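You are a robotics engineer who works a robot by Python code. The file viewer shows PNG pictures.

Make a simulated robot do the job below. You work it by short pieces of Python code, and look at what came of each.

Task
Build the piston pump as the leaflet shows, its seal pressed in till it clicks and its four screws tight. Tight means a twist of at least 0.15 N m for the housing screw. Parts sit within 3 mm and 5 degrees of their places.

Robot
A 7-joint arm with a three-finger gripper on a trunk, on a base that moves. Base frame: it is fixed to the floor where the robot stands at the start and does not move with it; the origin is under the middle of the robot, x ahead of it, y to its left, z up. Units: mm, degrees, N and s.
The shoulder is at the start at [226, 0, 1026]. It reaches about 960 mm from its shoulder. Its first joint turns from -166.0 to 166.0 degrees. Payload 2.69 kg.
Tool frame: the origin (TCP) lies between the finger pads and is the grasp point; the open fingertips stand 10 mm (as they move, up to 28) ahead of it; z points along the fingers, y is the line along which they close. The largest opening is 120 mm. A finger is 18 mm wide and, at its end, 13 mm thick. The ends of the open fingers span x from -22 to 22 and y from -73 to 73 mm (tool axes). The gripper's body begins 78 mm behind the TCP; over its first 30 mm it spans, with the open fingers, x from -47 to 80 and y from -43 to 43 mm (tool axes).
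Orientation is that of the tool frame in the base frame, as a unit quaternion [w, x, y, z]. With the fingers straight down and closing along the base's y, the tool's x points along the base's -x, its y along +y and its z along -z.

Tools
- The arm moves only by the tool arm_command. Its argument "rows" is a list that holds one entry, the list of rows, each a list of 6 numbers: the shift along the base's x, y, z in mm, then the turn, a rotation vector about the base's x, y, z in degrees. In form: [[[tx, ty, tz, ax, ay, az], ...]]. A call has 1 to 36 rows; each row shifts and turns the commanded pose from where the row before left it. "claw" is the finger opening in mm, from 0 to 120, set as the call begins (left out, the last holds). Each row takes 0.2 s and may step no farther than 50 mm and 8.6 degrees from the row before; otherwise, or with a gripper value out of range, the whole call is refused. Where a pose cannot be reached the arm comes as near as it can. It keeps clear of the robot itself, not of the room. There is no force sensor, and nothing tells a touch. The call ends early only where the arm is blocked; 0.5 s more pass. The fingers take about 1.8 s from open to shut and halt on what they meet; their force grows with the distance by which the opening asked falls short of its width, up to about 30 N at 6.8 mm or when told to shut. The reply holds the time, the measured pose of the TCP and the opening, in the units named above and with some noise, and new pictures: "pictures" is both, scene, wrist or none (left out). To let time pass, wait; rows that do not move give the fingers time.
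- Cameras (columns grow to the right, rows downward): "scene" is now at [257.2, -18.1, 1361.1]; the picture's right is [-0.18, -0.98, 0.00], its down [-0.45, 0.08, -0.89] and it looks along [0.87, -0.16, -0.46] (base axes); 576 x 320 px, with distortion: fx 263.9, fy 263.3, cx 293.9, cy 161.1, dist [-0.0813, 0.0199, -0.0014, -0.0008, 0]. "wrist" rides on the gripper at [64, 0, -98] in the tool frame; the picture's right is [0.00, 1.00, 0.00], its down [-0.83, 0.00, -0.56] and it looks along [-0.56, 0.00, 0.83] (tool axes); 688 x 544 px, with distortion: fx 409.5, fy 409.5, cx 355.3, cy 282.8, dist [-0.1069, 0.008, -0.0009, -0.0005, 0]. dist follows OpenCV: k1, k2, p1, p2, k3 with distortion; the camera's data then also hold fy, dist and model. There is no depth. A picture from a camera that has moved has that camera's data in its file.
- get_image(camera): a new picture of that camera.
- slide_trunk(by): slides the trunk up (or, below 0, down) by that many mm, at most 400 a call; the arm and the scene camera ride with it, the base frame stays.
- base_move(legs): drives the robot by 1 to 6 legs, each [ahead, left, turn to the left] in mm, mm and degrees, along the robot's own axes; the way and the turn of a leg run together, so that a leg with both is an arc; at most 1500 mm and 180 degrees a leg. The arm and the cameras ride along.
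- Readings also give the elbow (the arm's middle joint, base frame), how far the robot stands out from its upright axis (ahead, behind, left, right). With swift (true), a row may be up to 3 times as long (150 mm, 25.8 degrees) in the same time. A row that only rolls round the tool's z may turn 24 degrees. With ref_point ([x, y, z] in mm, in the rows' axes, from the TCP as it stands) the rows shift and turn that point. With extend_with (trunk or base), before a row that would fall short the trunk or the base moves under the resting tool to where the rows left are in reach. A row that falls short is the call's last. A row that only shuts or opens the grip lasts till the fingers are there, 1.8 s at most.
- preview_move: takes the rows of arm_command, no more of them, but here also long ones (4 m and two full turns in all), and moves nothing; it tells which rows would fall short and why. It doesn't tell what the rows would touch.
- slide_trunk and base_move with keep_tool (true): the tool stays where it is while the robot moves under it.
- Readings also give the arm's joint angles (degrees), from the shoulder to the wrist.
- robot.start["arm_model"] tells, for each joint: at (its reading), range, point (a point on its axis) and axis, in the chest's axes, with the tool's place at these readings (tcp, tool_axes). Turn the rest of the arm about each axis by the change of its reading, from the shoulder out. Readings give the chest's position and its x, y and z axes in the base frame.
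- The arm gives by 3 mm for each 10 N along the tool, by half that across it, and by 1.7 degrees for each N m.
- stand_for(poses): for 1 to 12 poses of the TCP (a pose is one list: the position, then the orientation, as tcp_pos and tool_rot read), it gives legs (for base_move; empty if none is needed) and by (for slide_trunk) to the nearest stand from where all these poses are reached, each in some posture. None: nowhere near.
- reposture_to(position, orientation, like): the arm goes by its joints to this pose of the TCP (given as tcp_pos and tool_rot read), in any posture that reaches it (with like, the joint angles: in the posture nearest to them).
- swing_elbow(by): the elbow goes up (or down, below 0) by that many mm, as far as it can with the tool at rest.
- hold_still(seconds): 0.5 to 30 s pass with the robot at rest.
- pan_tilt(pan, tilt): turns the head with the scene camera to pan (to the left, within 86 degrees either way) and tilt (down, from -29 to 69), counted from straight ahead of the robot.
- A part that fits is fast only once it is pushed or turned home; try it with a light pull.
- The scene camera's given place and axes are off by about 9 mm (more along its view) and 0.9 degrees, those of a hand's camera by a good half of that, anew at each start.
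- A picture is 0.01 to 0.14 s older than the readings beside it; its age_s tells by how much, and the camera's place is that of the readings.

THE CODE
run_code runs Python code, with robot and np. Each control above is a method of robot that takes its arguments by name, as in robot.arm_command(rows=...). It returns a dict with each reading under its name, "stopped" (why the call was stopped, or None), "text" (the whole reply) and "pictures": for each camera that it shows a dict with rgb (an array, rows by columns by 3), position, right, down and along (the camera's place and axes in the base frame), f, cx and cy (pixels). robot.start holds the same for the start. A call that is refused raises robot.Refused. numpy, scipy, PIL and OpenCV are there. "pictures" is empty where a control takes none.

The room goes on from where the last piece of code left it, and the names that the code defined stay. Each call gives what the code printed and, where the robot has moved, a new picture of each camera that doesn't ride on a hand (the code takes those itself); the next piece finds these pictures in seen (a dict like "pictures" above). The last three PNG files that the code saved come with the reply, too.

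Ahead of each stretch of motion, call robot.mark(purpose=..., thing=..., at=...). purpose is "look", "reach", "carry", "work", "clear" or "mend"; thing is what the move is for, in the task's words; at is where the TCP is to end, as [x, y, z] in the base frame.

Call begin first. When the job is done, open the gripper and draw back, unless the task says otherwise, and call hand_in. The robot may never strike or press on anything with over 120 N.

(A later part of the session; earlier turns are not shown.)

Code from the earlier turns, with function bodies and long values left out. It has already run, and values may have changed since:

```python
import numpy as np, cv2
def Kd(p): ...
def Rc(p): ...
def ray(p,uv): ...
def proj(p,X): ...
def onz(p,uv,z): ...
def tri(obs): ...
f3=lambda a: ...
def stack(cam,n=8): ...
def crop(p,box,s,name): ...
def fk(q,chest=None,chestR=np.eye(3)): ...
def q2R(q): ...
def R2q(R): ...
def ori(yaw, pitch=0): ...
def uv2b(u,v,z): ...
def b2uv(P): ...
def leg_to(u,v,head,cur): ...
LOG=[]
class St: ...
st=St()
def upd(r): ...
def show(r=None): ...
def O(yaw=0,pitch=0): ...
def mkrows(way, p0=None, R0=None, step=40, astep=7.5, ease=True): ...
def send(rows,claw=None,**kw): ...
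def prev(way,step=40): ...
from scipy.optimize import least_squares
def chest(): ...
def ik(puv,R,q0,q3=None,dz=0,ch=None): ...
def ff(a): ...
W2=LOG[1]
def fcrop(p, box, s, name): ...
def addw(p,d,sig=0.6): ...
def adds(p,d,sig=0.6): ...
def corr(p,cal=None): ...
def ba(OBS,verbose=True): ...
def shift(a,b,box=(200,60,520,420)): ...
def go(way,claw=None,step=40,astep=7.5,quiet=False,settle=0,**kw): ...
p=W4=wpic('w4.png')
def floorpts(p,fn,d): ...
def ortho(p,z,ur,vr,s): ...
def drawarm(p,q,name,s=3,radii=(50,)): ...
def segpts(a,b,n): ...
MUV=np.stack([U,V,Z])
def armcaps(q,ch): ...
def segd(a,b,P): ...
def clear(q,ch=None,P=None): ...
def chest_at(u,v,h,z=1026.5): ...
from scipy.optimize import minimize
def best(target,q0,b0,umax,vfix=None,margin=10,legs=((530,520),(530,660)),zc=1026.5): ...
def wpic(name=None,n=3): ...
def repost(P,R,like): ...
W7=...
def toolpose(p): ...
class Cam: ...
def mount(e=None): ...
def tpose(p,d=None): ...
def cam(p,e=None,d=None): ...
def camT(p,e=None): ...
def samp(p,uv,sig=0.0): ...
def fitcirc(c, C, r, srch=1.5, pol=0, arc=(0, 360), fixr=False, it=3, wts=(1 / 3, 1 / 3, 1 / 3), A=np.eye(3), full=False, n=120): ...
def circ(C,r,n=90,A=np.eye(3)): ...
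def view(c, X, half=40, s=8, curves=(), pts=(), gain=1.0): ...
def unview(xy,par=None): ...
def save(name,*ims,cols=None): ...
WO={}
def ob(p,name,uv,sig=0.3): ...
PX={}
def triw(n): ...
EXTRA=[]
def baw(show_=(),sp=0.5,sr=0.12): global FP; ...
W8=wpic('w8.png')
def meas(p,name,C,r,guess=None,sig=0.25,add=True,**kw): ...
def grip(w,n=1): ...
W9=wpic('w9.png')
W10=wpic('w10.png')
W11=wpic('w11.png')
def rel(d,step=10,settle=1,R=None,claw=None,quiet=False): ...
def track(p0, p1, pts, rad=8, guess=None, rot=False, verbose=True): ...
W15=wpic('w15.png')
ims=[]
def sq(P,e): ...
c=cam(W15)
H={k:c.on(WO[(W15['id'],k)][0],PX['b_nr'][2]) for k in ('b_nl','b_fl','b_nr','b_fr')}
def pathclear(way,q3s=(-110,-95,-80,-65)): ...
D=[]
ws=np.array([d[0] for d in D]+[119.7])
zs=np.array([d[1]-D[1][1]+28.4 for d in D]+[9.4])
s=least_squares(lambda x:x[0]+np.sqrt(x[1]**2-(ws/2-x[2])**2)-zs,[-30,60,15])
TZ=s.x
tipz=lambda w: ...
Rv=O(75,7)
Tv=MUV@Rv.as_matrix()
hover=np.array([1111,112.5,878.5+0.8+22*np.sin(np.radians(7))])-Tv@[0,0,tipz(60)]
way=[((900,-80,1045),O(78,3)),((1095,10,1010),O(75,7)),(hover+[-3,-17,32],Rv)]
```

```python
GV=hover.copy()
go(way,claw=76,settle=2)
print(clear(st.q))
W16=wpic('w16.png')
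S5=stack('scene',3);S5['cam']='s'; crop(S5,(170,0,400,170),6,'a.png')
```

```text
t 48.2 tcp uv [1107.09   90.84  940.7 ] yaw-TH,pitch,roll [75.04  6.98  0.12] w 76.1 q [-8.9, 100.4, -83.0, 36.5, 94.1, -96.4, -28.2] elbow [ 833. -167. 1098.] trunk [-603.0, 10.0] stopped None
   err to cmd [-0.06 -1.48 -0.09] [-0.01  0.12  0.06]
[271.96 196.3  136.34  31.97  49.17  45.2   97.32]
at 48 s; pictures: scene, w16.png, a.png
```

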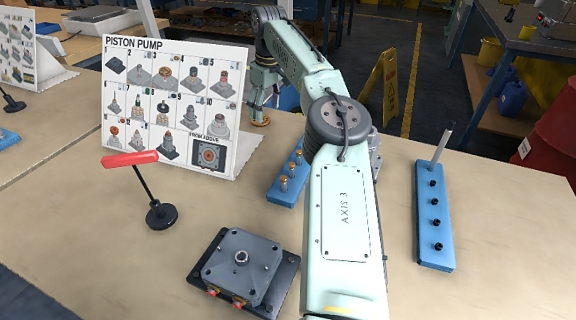

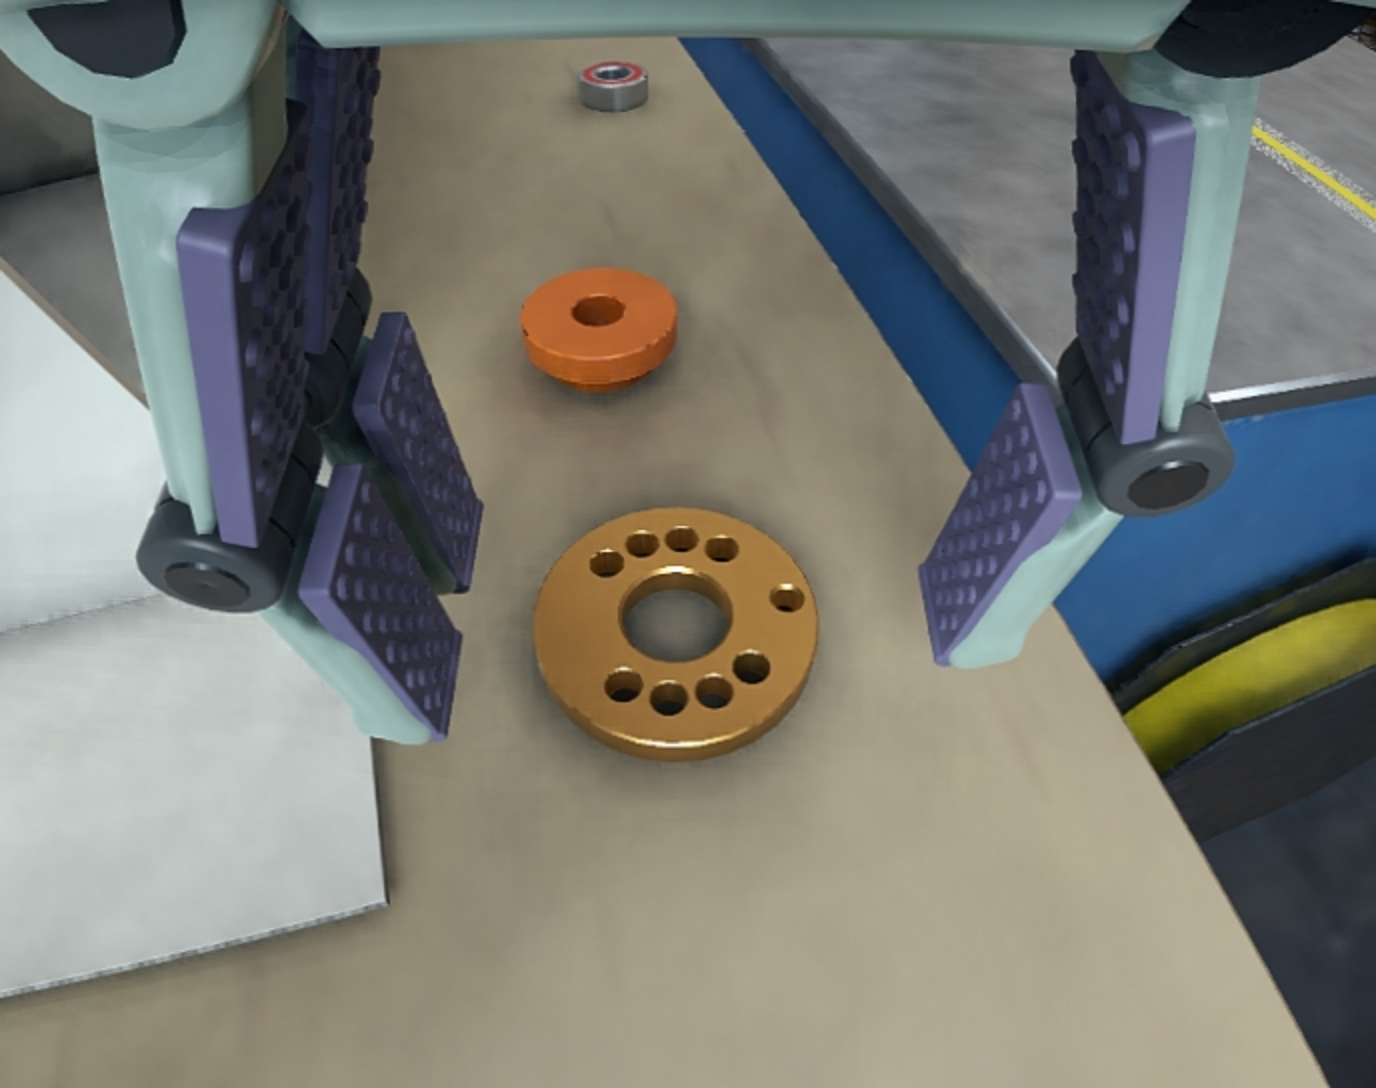

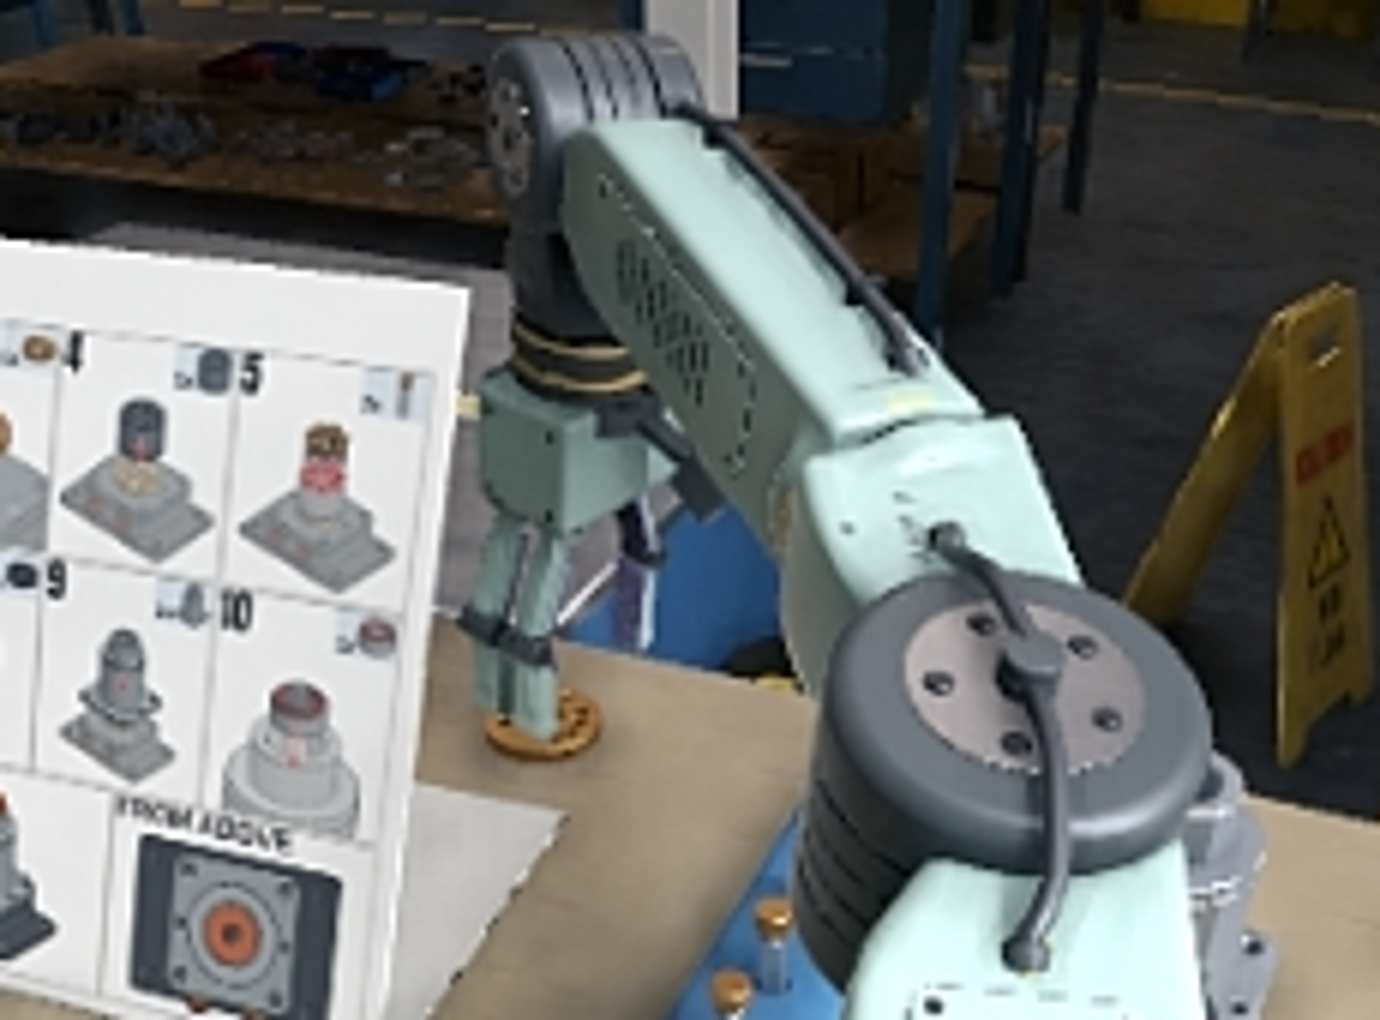

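```python
ims=[]
ims.append(meas(W16,'vp',PX['vp'],30,(676,624),srch=1.5))
ims.append(meas(W16,'vph',PX['vp'],3.6,(787,597),srch=0.9,sig=0.4))
ims.append(meas(W16,'seal',PX['seal'],21,(599,312),srch=2,sig=0.4,pol=1,wts=(-1,0.5,1)))
ims.append(meas(W7,'seal',PX['seal'],21,srch=2,sig=0.5,pol=1,wts=(-1,0.5,1),arc=[(-20,180)]))
ims.append(meas(W4,'seal',PX['seal'],21,srch=2,sig=0.5))
ims.append(meas(W16,'brg',(0,0,889),15,(613,72),srch=2,sig=0.6))
ims.append(meas(W4,'brg',(0,0,889),15,(630,319),srch=2,sig=0.6))
ob(W16,'foot',ff((387,903)),0.5)
save('a.png',*ims,cols=4)
baw(('vp','seal','brg','foot','bush'))
c=cam(W16); print(W16['d'],tpose(W16)[0],b2uv(st.cp))
C=c.on(WO[(W16['id'],'vp')][0],PX['vp'][2]); C,r_,q=fitcirc(c,C,30,srch=0.8); print(C,r_*2)
Hh=c.on(WO[(W16['id'],'vph')][0],C[2]); print(Hh-C,np.linalg.norm(Hh-C),np.degrees(np.arctan2(*(Hh-C)[1::-1])))
save('b.png',view(c,C,85,7,[circ(C,r_),circ(C-[0,0,6],r_),circ(C-[0,0,8],r_),circ(C,11.6),circ(C-[0,0,7],11.3)]))
```

```text
15 vp [1109.06  112.46  886.15] d 60.92 q 0.22
15 vph [1133.89  112.43  886.15] d 7.39 q 0.04
15 seal [1113.45  210.95  895.52] d 43.58 q 0.08
6 seal [1114.76  209.67  895.52] d 43.73 q 0.14
3 seal [1114.28  209.32  895.52] d 43.56 q 0.18
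15 brg [1156.94  403.    889.  ] d 27.05 q 0.16
3 brg [1157.51  399.4   889.  ] d 26.81 q 0.19
mount [-1.88  3.11  2.12  0.15  0.78  0.05] sd [0.51 0.31 1.03 0.12 0.11 0.05] fing [ 8.5   8.54 13.06  0.88] fing res 1.02
vp [1109.69  111.93  886.86] [0.57 1.08 1.76]
seal [1113.75  210.13  895.9 ] [0.67 1.84 1.78]
brg [1155.83  397.06  890.97] [1.81 7.85 3.69]
foot [1046.54   72.24  877.57] [0.61 0.84 1.76]
bush [1122.58 -206.52  900.62] [0.39 0.53 1.49]
[ 0.69 -0.08 -0.06 -0.05 -0.03  0.05] [1108.09   91.13  940.7 ] [1107.15   92.32  940.79]
[1109.62  111.83  886.86] 60.65011939424671
[24.74  0.09  0.  ] 24.739284650122578 0.1976060378771166
at 48 s; pictures: a.png, b.png
```

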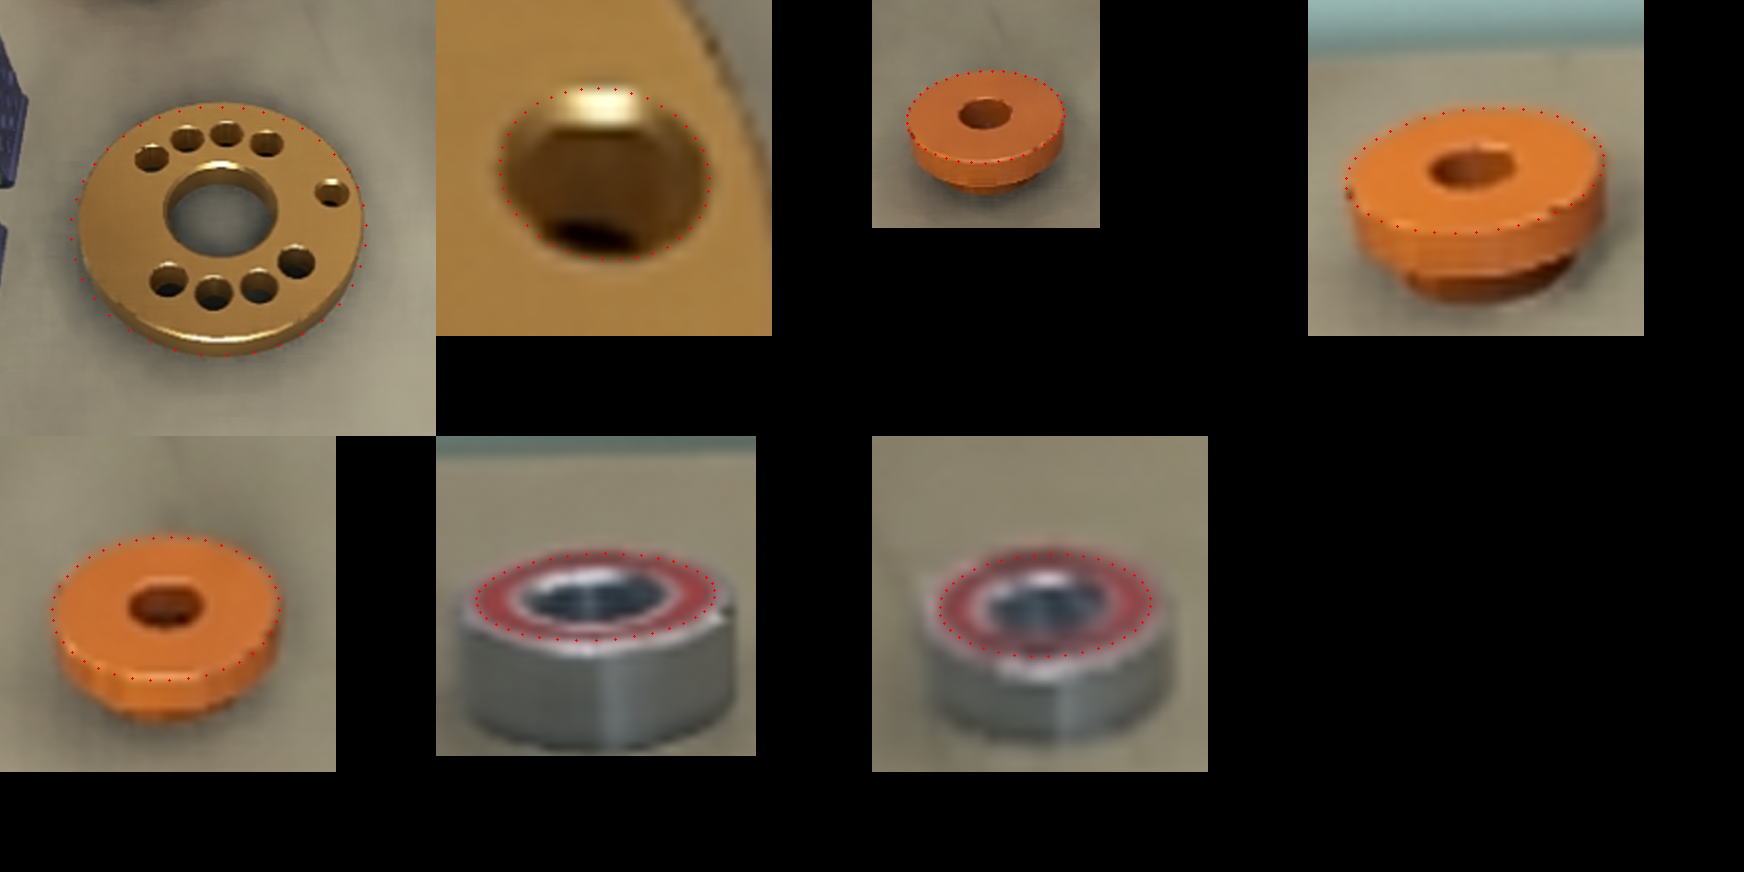

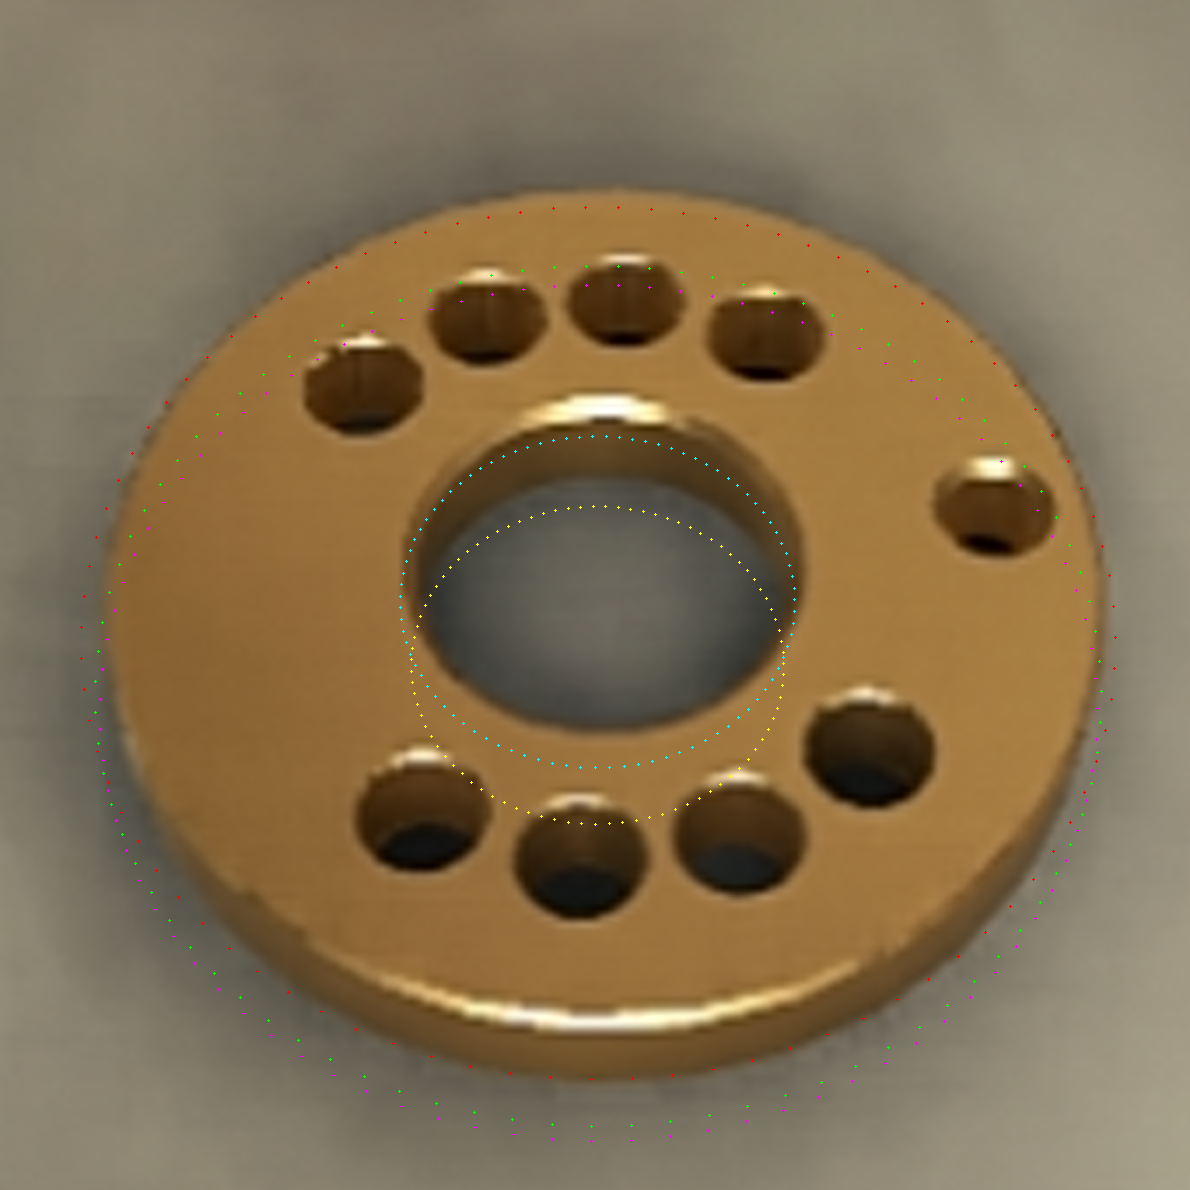

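```python
BR=dict(pol=-1,wts=(1,0,-1))
c=cam(W16)
C,r_,q=fitcirc(c,C+[0.5,2.2,0],29.3,srch=1.2,arc=[(-25,175)],**BR); print(C,2*r_,q)
Ch,rh,q=fitcirc(c,C,11.9,srch=0.9,arc=[(165,345)],pol=1); print(Ch,2*rh,q)
ob(W16,'vp',c.proj(C),0.25)
for p in (W4,W7):
    meas(p,'vp',C,r_,srch=2,arc=[(-25,175)],fixr=True,sig=0.4,**BR)
baw(('vp','seal','brg','foot','bush'))
c=cam(W16); C=c.on(WO[(W16['id'],'vp')][0],PX['vp'][2]); C,r_,q=fitcirc(c,C,r_,srch=0.8,arc=[(-25,175)],**BR); print(C,2*r_,q)
for h in (5,6,7,8):
    C2,_,q=fitcirc(c,C-[0,0,h],r_,srch=1.5,arc=[(205,305)],fixr=True,**BR); print(h,C2-C,q)
Hh=c.on(WO[(W16['id'],'vph')][0],C[2]); print(Hh-C,np.linalg.norm(Hh-C),np.degrees(np.arctan2(*(Hh-C)[1::-1])))
save('b.png',view(c,C,85,7,[circ(C,r_),circ(C-[0,0,6],r_),circ(C,11.9),circ(C-[0,0,6],11.3)]))
print(tpose(W16)[0],b2uv(st.cp))
```

```text
[1110.57  113.91  886.86] 58.831035166398266 0.04037077835115126
[1110.59  114.15  886.86] 23.904980675244524 0.02648474449666017
3 vp [1110.17  112.71  886.86] d 58.83 q 0.08
6 vp [1110.15  112.74  886.86] d 58.83 q 0.2
mount [-1.71  3.14  1.99  0.11  0.77  0.05] sd [0.52 0.3  1.03 0.12 0.11 0.05] fing [ 8.47  8.55 13.08  0.96] fing res 1.03
vp [1110.41  114.14  886.26] [0.52 1.08 1.73]
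seal [1113.7   210.43  895.9 ] [0.63 1.84 1.78]
brg [1156.4   400.15  890.27] [1.78 7.81 3.67]
foot [1046.5    71.73  878.62] [0.58 0.85 1.74]
bush [1122.71 -206.46  900.64] [0.38 0.53 1.49]
[1110.41  114.18  886.26] 59.135360763102156 0.0436697767529775
5 [-0.3  -0.99 -5.  ] 0.05454780543279273
6 [-0.2  -0.57 -6.  ] 0.051853815610128313
7 [-0.1  -0.15 -7.  ] 0.0474867402179342
8 [ 0.    0.27 -8.  ] 0.03997416214619781
[23.9  -2.05  0.  ] 23.99022062925813 -4.90533891984361
[1107.8    90.93  940.64] [1107.15   92.32  940.79]
at 48 s; pictures: b.png
```

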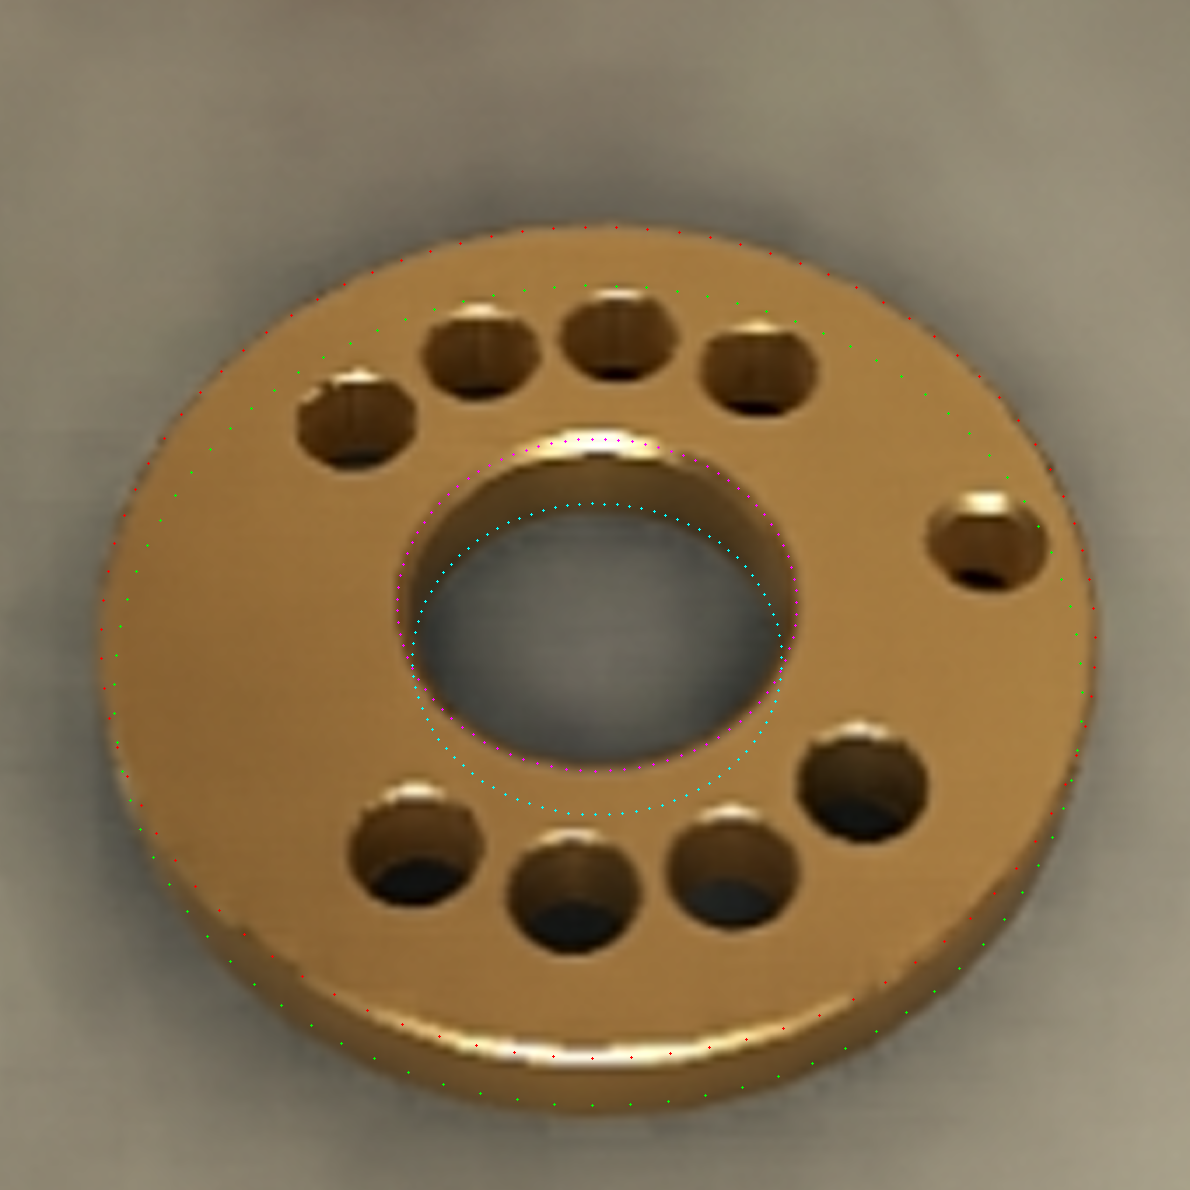

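```python
g=np.array([1110.4,114.2,878.5+1.0+22*np.sin(np.radians(7))])-Tv@[0,0,tipz(59)]-np.array([0.65,-1.0,0]); print(g)
go([(g+[0,-2,10],Rv),(g,Rv)],step=16,settle=1)
W17=wpic()
track(W16,W17,[(1110.4,114.2,886.3)],rad=28)
grip(50)
W18=wpic('w18.png'); print(clear(st.q))
track(W17,W18,[(1113.7,210.4,896),(1046.5,71.7,878.6)],rad=20)
```

```text
[1108.89  112.01  909.09]
t 49.4 tcp uv [1109.86  111.48  908.  ] yaw-TH,pitch,roll [75.04  6.98  0.12] w 76.1 q [-12.6, 97.8, -83.4, 32.0, 92.1, -94.1, -29.5] elbow [ 828. -143. 1080.] trunk [-603.0, 10.0] stopped None
   err to cmd [ 0.96 -0.53 -1.09] [-0.01  0.12  0.06]
cmd shift [  1.75  19.69 -31.69] true minus cmd [ 0.97  0.51 -0.69] rms 0.17
grip 60.0 t 50.3 err [0.62 0.35 0.61]
[252.36 173.69 112.53  18.69  47.47  47.47  98.85]
cmd shift [0. 0. 0.] true minus cmd [-0.83  0.07  1.32] rms 0.11
at 50 s; pictures: scene, w18.png
```

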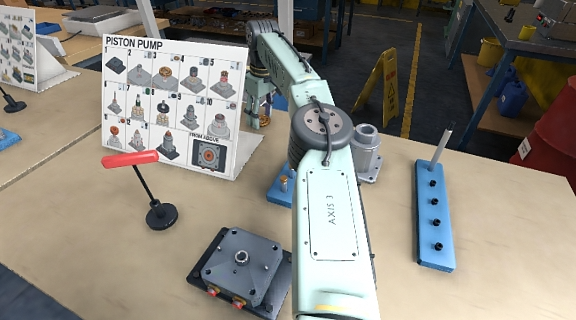

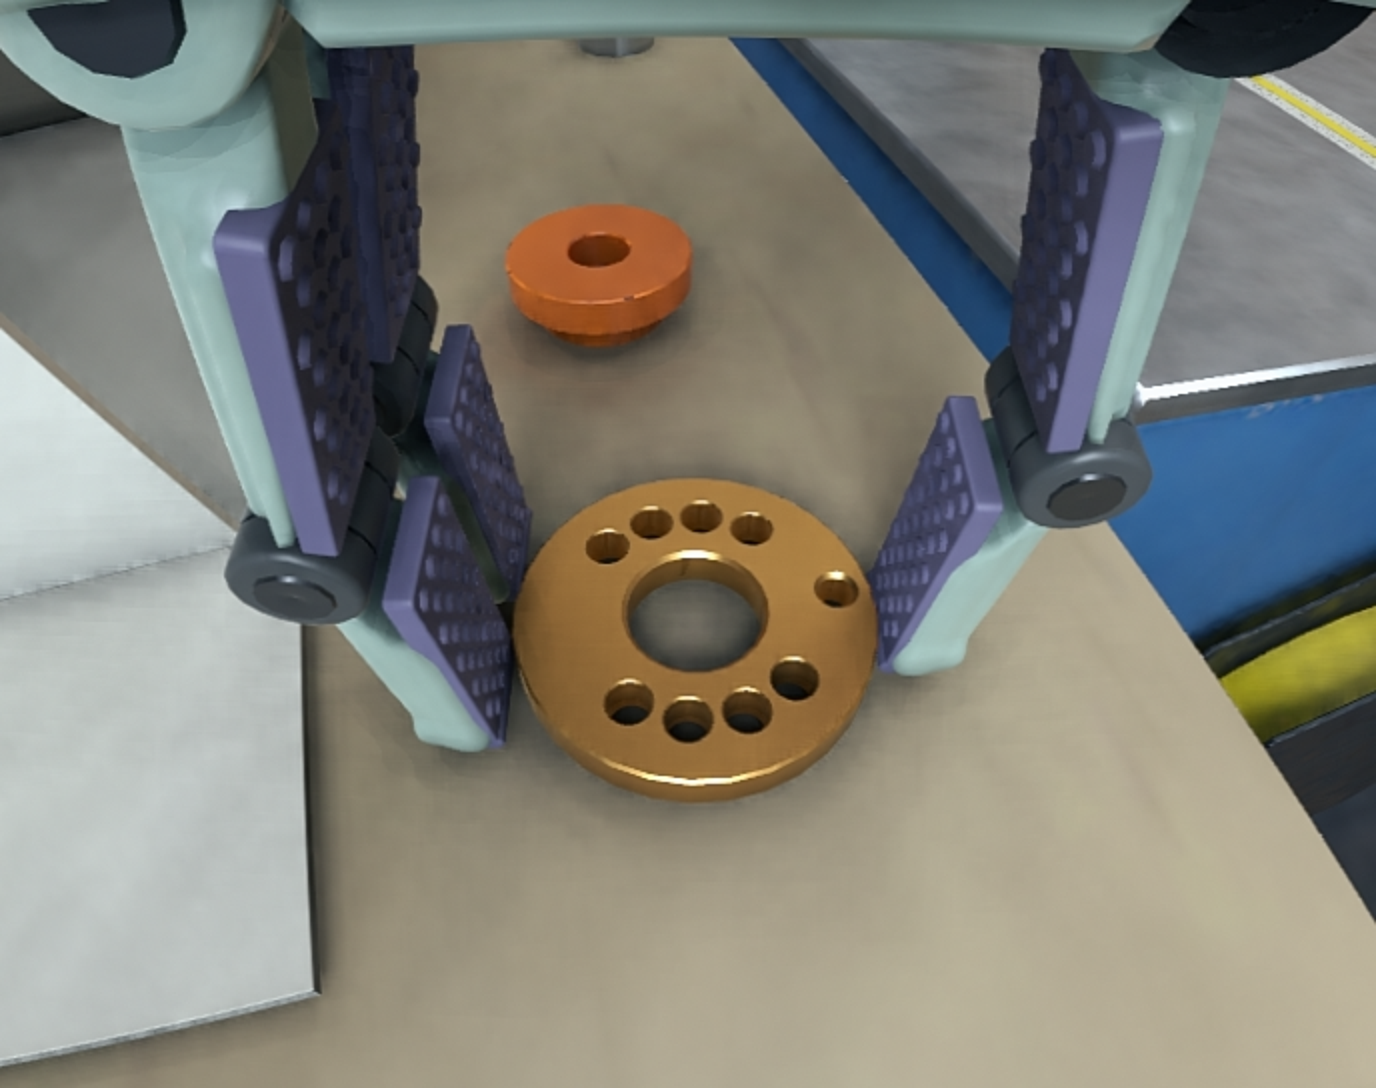

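```python
def plateinhand(p,Tn,z0,C0=None):
    # Tn: plate axes in the tool frame (columns u,v,up)
    ct=camT(p)
    C=np.array([0,0,z0]) if C0 is None else C0
    for i in range(3):
        C,r_,q=fitcirc(ct,C,29.7,srch=1.5 if i==0 else 0.7,arc=[(5,145),(215,295)] if i else [(5,145)],A=Tn,fixr=(i==0),**BR) if i==0 else fitcirc(ct,C,r_,srch=0.7,arc=[(-12,162)],A=Tn,**BR)
    return C,r_,q
Tn=Tv.T.copy()
ct=camT(W18)
for z0 in (21.5,22.5,23.5):
    C0=ct.on(ff((696,624)),z0); C,r_,q=plateinhand(W18,Tn,z0,C0)
    Ch,rh,qh=fitcirc(ct,C,11.9,srch=0.9,arc=[(165,345)],pol=1,A=Tn)
    print(z0,C,2*r_,q,Ch,2*rh)
C0=ct.on(ff((696,624)),22.5); VC,vr,q=plateinhand(W18,Tn,22.5,C0)
Hc,rh,q=fitcirc(ct,VC+Tn@[23.9,-2,0],3.65,srch=0.9,A=Tn); d=Tn.T@(Hc-VC); print(d,np.degrees(np.arctan2(d[1],d[0])),rh*2)
save('b.png',view(ct,VC,105,5,[circ(VC,vr,A=Tn),circ(VC+Tn@[0,0,-7.4],30,A=Tn),circ(Hc,rh,30,A=Tn),circ(VC,11.9,A=Tn)]))
yawV=75+178.34-np.degrees(np.arctan2(d[1],d[0])); print(yawV)
way=[(b2uv(st.cp)+[0,-3,14],Rv),((1100,60,960),Rv),((1085,-10,1020),O(80,7)),((900,-110,1045),O(150,7)),((730,-85,1020),O(yawV-15,7)),((672,-66,990),O(yawV,7))]
pathclear(way[:4],(-83,)); prev(way)
```

```text
21.5 [ 0.88  0.16 21.84] 58.401006762080435 0.03470382324313067 [ 0.54  0.24 21.89] 23.850278403507303
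22.5 [ 0.36  0.14 22.85] 58.897897633922135 0.03506734519853413 [ 0.01  0.22 22.89] 24.053239055577688
23.5 [-0.17  0.11 23.85] 59.39484418632283 0.035396217755569434 [-0.52  0.2  23.89] 24.256200866742535
[23.76 -2.02 -0.  ] -4.862853891144375 7.392464307929086
258.2028538911444
[1108.89  109.01  923.09] (-83.0, 33.0, -95.0, 0.0, 17.0)
(1100, 60, 960) (-83.0, 47.0, -97.0, 0.0, 43.0)
(1085, -10, 1020) (-83.0, 56.0, -100.0, 0.0, 71.0)
(900, -110, 1045) (-79.0, 99.0, -94.0, 0.9, 150.0)
30 every row is in reach
at 50 s; pictures: scene, b.png
```

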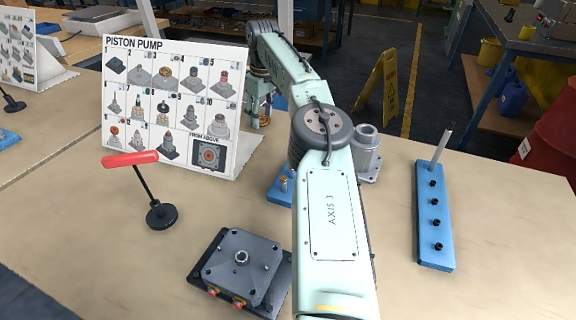

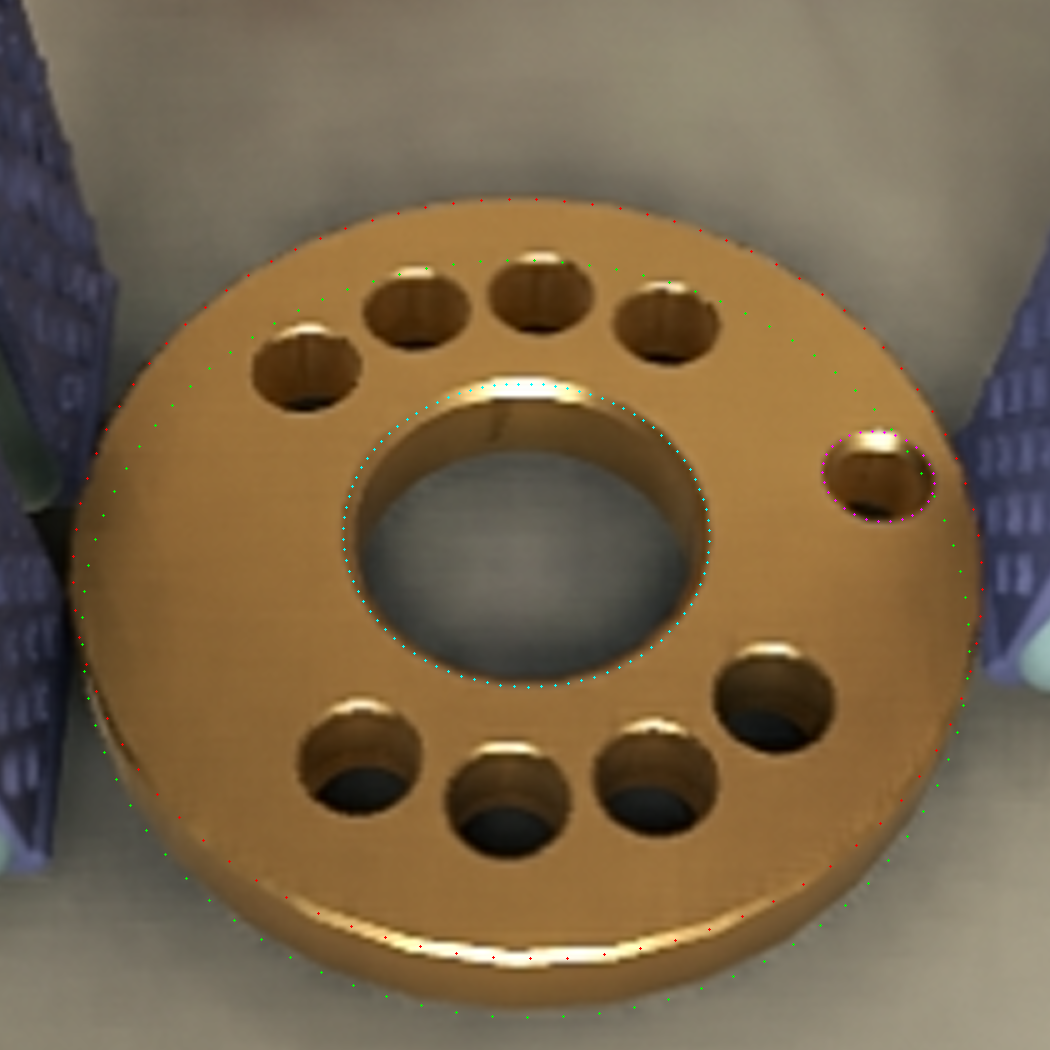

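```python
VC=np.array([-0.3,0.15,23.8])
robot.mark(purpose="carry", thing="valve plate", at=list(uv2b(672,-66,950)))
go(way[:1],step=10,quiet=True)
a=wpic(n=1); ct=camT(a); print(plateinhand(a,Tn,23.5,VC),st.w)
go(way[1:],settle=2,astep=8.3)
W19=wpic('w19.png')
print(plateinhand(W19,Tn,23.5,VC))
```

```text
(array([-0.2 ,  0.1 , 23.79]), np.float64(29.632935449344775), np.float64(0.03291663923460167)) 60.0
t 57.2 tcp uv [672.59 -66.81 991.1 ] yaw-TH,pitch,roll [-101.94    6.98   -0.07] w 60.0 q [24.5, 107.4, -59.5, 133.3, 128.4, -103.8, -140.7] elbow [ 810. -368. 1150.] trunk [-603.0, 10.0] stopped None
   err to cmd [ 0.59 -0.81  1.1 ] [ 0.03  0.07 -0.15]
(array([-0.75,  0.35, 23.86]), np.float64(29.804188860447784), np.float64(0.06440369917971367))
at 57 s; pictures: scene, w19.png
```

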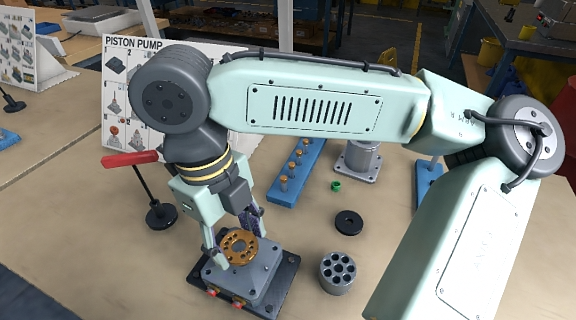

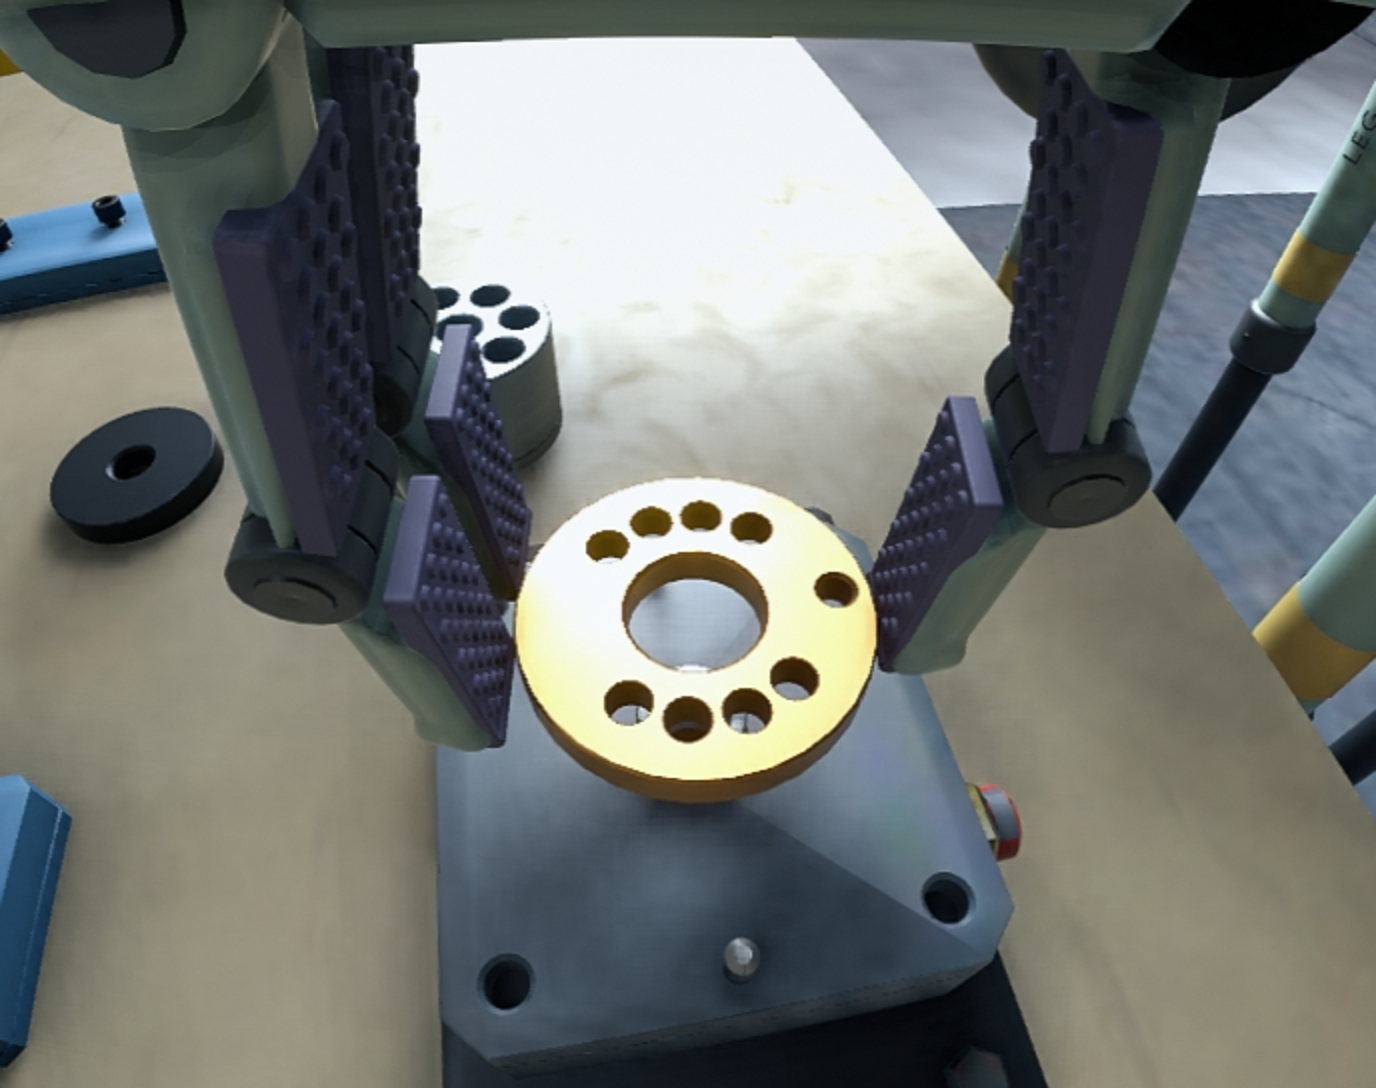

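```python
ims=[]
ims.append(meas(W19,'b_fl',(0,0,919),4.9,(507,982),pol=1,srch=0.6))
ims.append(meas(W19,'b_nl',(0,0,919),4.9,(947,898),pol=1,srch=0.6))
ims.append(meas(W19,'sw',(0,0,887),30,(131,461),srch=2,sig=0.5))
ims.append(meas(W2,'sw',(0,0,887),30,(737,955),srch=2,sig=0.5))
for p,k in ((W11,'b_nr'),(W11,'b_fr'),(W15,'b_nl'),(W15,'b_fl')):
    c=cam(p); C=c.on(WO[(p['id'],k)][0],919); ims.append(view(c,C,22,8,[circ(C,4,40),circ(C,5,40)]))
ob(W19,'sc1',ff((106,203)),0.8)
save('a.png',*ims,cols=4)
```

```text
19 b_fl [713.99 -30.34 919.  ] d 9.42 q 0.08
19 b_nl [631.47 -28.15 919.  ] d 9.68 q 0.08
19 sw [ 837.86 -221.6   887.  ] d 57.63 q 0.1
1 sw [ 836.3  -219.18  887.  ] d 58.45 q 0.1
at 57 s; pictures: a.png
```

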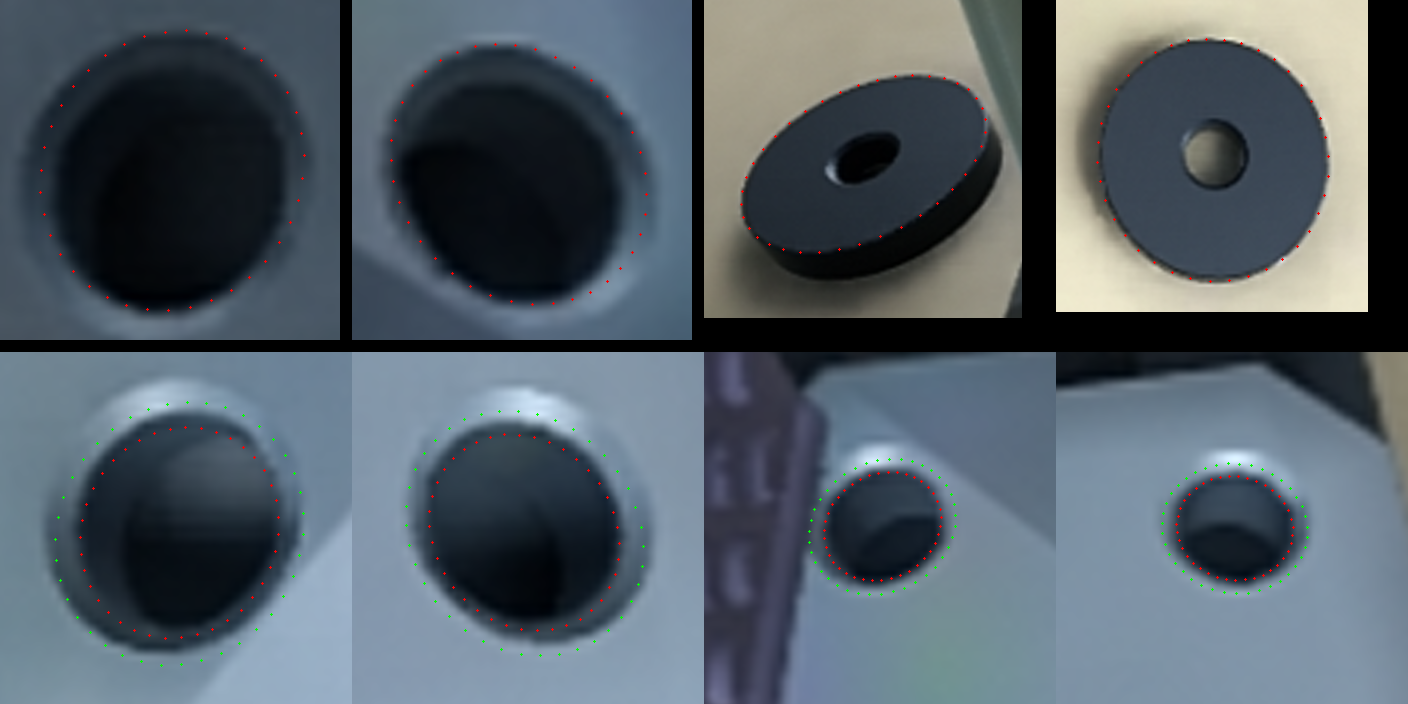

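```python
def fitrings(c,C,rings,span=1.5,A=np.eye(3),n=72,pw=0.7):
    # rings: (radius, dz, arc or None); maximise radial gradient magnitude on all rings
    C=np.array(C,float); im=cv2.GaussianBlur(c.p['rgb'].astype(np.float32),(0,0),0.5); im=np.sqrt(im+4)*16
    uv0=c.proj(C); R_=int(max(r[0] for r in rings)*410/np.linalg.norm(C-c.t)*1.6+span*5+8); x0=int(uv0[0])-R_;y0=int(uv0[1])-R_
    S=4; gx,gy=np.meshgrid(x0+np.arange(2*R_*S)/S,y0+np.arange(2*R_*S)/S); big=cv2.remap(im,gx.astype(np.float32),gy.astype(np.float32),cv2.INTER_CUBIC,borderMode=cv2.BORDER_REPLICATE)
    Pa=[];Pb=[]; h=0.45*np.linalg.norm(C-c.t)/410
    for rg in rings:
        r,dz=rg[:2]; arcs=rg[2] if len(rg)>2 else [(0,360)]
        th=np.radians(np.concatenate([np.arange(a,b,360/n) for a,b in arcs])); e=np.cos(th)[:,None]*A[:,0]+np.sin(th)[:,None]*A[:,1]
        Pa.append(e*(r-h)+dz*A[:,2]);Pb.append(e*(r+h)+dz*A[:,2])
    P=np.stack([np.concatenate(Pa),np.concatenate(Pb)])
    def sc(x):
        uv=(c.proj(C+x[0]*A[:,0]+x[1]*A[:,1]+P)-[x0,y0])*S
        I=cv2.remap(big,uv[...,0].astype(np.float32),uv[...,1].astype(np.float32),cv2.INTER_LINEAR)
        return -np.mean((np.linalg.norm(I[0]-I[1],axis=-1)+1)**pw)
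    g=np.arange(-span,span+.01,0.25); best=min(((sc((a,b)),a,b) for a in g for b in g))
    s=minimize(sc,best[1:],method='Nelder-Mead',options=dict(initial_simplex=np.array(best[1:])+np.array([[0,0],[.2,0],[0,.2]]),xatol=0.01))
    return C+s.x[0]*A[:,0]+s.x[1]*A[:,1],-s.fun
c=cam(W11);C=c.on(WO[(W11['id'],'b_nr')][0],919)
res=[]
for ro in (4.9,5.1,5.3):
    for ri in (3.9,4.1,4.3):
        t=0
        for p,k in ((W11,'b_nr'),(W11,'b_fr'),(W19,'b_nl'),(W19,'b_fl')):
            c=cam(p); t+=fitrings(c,c.on(WO[(p['id'],k)][0],919),[(ro,0),(ri,ri-ro)],1.0)[1]
        res.append((round(t,2),ro,ri))
print(sorted(res)[::-1]); _,ro,ri=max(res); SH=[(ro,0),(ri,ri-ro)]
def mrings(p,name,C,rings,guess=None,sig=0.2,add=True,span=1.5):
    c=cam(p);C=np.array(C,float)
    if guess is not None: C=c.on(ff(guess),C[2])
    C2,s=fitrings(c,C,rings,span)
    if add: ob(p,name,c.proj(C2),sig)
    print(p['id'],name,C2,round(s,1)); h=int(max(max(r[0] for r in rings)*410/np.linalg.norm(C2-c.t)*1.4,14))
    mrings.last=C2
    return view(c,C2,h,max(2,int(150/h)),[circ(C2+[0,0,r[1]],r[0],36) for r in rings])
ims=[]
for (i,k),(uv,s) in list(WO.items()):
    if k.startswith('b_'): c=cam(LOG[i]); ims.append(mrings(LOG[i],k,c.on(uv,919),SH))
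save('a.png',*ims,cols=5)
def sq(P,e):
    a,b,cc,d=P['b_nr'],P['b_fr'],P['b_fl'],P['b_nl']; w_=b-a; n_=np.array([-w_[1],w_[0],0])
    return np.r_[(np.linalg.norm(w_)-82)/0.3,w_[2]/0.05,(d-a-n_)/0.05,(cc-b-n_)/0.05,(np.linalg.norm(P['hh_nr']-P['hh_fr'])-np.linalg.norm(w_))/0.3,(P['hh_nr'][2]-P['hh_fr'][2])/0.1,(P['hh_nr'][2]-P['hh_r'][2])/0.1]
EXTRA[:]=[sq]
baw(('b_nr','b_fr','b_fl','b_nl','sw','sc1','vp'))
for p in (W10,W11,W15,W19): print(p['id'],tpose(p)[0]-b2uv(p['cp']),p['d'])
PC=np.mean([PX[k] for k in ('b_nr','b_fr','b_fl','b_nl')],0); w_=PX['b_fr']-PX['b_nr']; PA=np.degrees(np.arctan2(w_[1],w_[0])); print(PC,PA,np.linalg.norm(w_))
t,R=tpose(W19); print('plate',t+R@VC, 'plate normal',R@Tn[:,2],'hole dir',np.degrees(np.arctan2(*(R@Tn@d)[1::-1])))
```

```text
[(np.float64(57.13), 5.1, 4.1), (np.float64(56.17), 5.3, 4.1), (np.float64(52.42), 4.9, 4.1), (np.float64(52.18), 5.1, 4.3), (np.float64(51.49), 5.3, 4.3), (np.float64(50.92), 5.1, 3.9), (np.float64(50.04), 5.3, 3.9), (np.float64(50.01), 4.9, 4.3), (np.float64(46.99), 4.9, 3.9)]
9 b_nr [ 629.42 -108.19  919.  ] 13.9
9 b_fr [ 711.78 -110.56  919.  ] 15.8
10 b_nr [ 629.26 -108.26  919.  ] 13.7
10 b_fr [ 711.97 -110.58  919.  ] 15.0
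14 b_nl [631.72 -26.15 919.  ] 15.1
14 b_fl [713.91 -28.44 919.  ] 15.2
14 b_nr [ 629.36 -108.32  919.  ] 14.9
14 b_fr [ 711.59 -110.58  919.  ] 16.0
19 b_fl [714.28 -29.9  919.  ] 13.2
19 b_nl [631.54 -27.77 919.  ] 15.2
mount [-1.13  3.1   1.73 -0.04  0.78  0.08] sd [0.4  0.28 0.94 0.1  0.1  0.05] fing [ 8.53  8.61 13.16  1.24] fing res 1.0
b_nr [ 629.69 -108.68  920.93] [0.34 0.32 1.02]
b_fr [ 711.43 -111.03  920.93] [0.3  0.31 1.02]
b_fl [713.78 -29.3  920.93] [0.31 0.32 1.02]
b_nl [632.03 -26.95 920.93] [0.33 0.34 1.02]
sw [ 835.66 -219.02  890.5 ] [0.61 0.6  1.41]
sc1 [ 828.82 -389.28  902.18] [0.99 0.85 1.82]
vp [1110.34  113.64  887.53] [0.51 1.03 1.63]
9 [-0.01 -0.43  0.43] [-0.52  0.06  0.08  0.    0.06 -0.01]
10 [ 0.56  0.01 -0.2 ] [ 0.38 -0.15  0.28  0.03 -0.06  0.02]
14 [ 0.76 -0.57  0.6 ] [ 0.34 -0.23  0.31  0.02 -0.03  0.01]
19 [ 0.14 -0.8   0.47] [-0.43  0.29 -0.07 -0.13 -0.05 -0.15]
[671.73 -68.99 920.93] -1.644278994028376 81.77071114904453
plate [671.6  -70.   966.89] plate normal [0. 0. 1.] hole dir 178.065897074435
at 57 s; pictures: a.png
```

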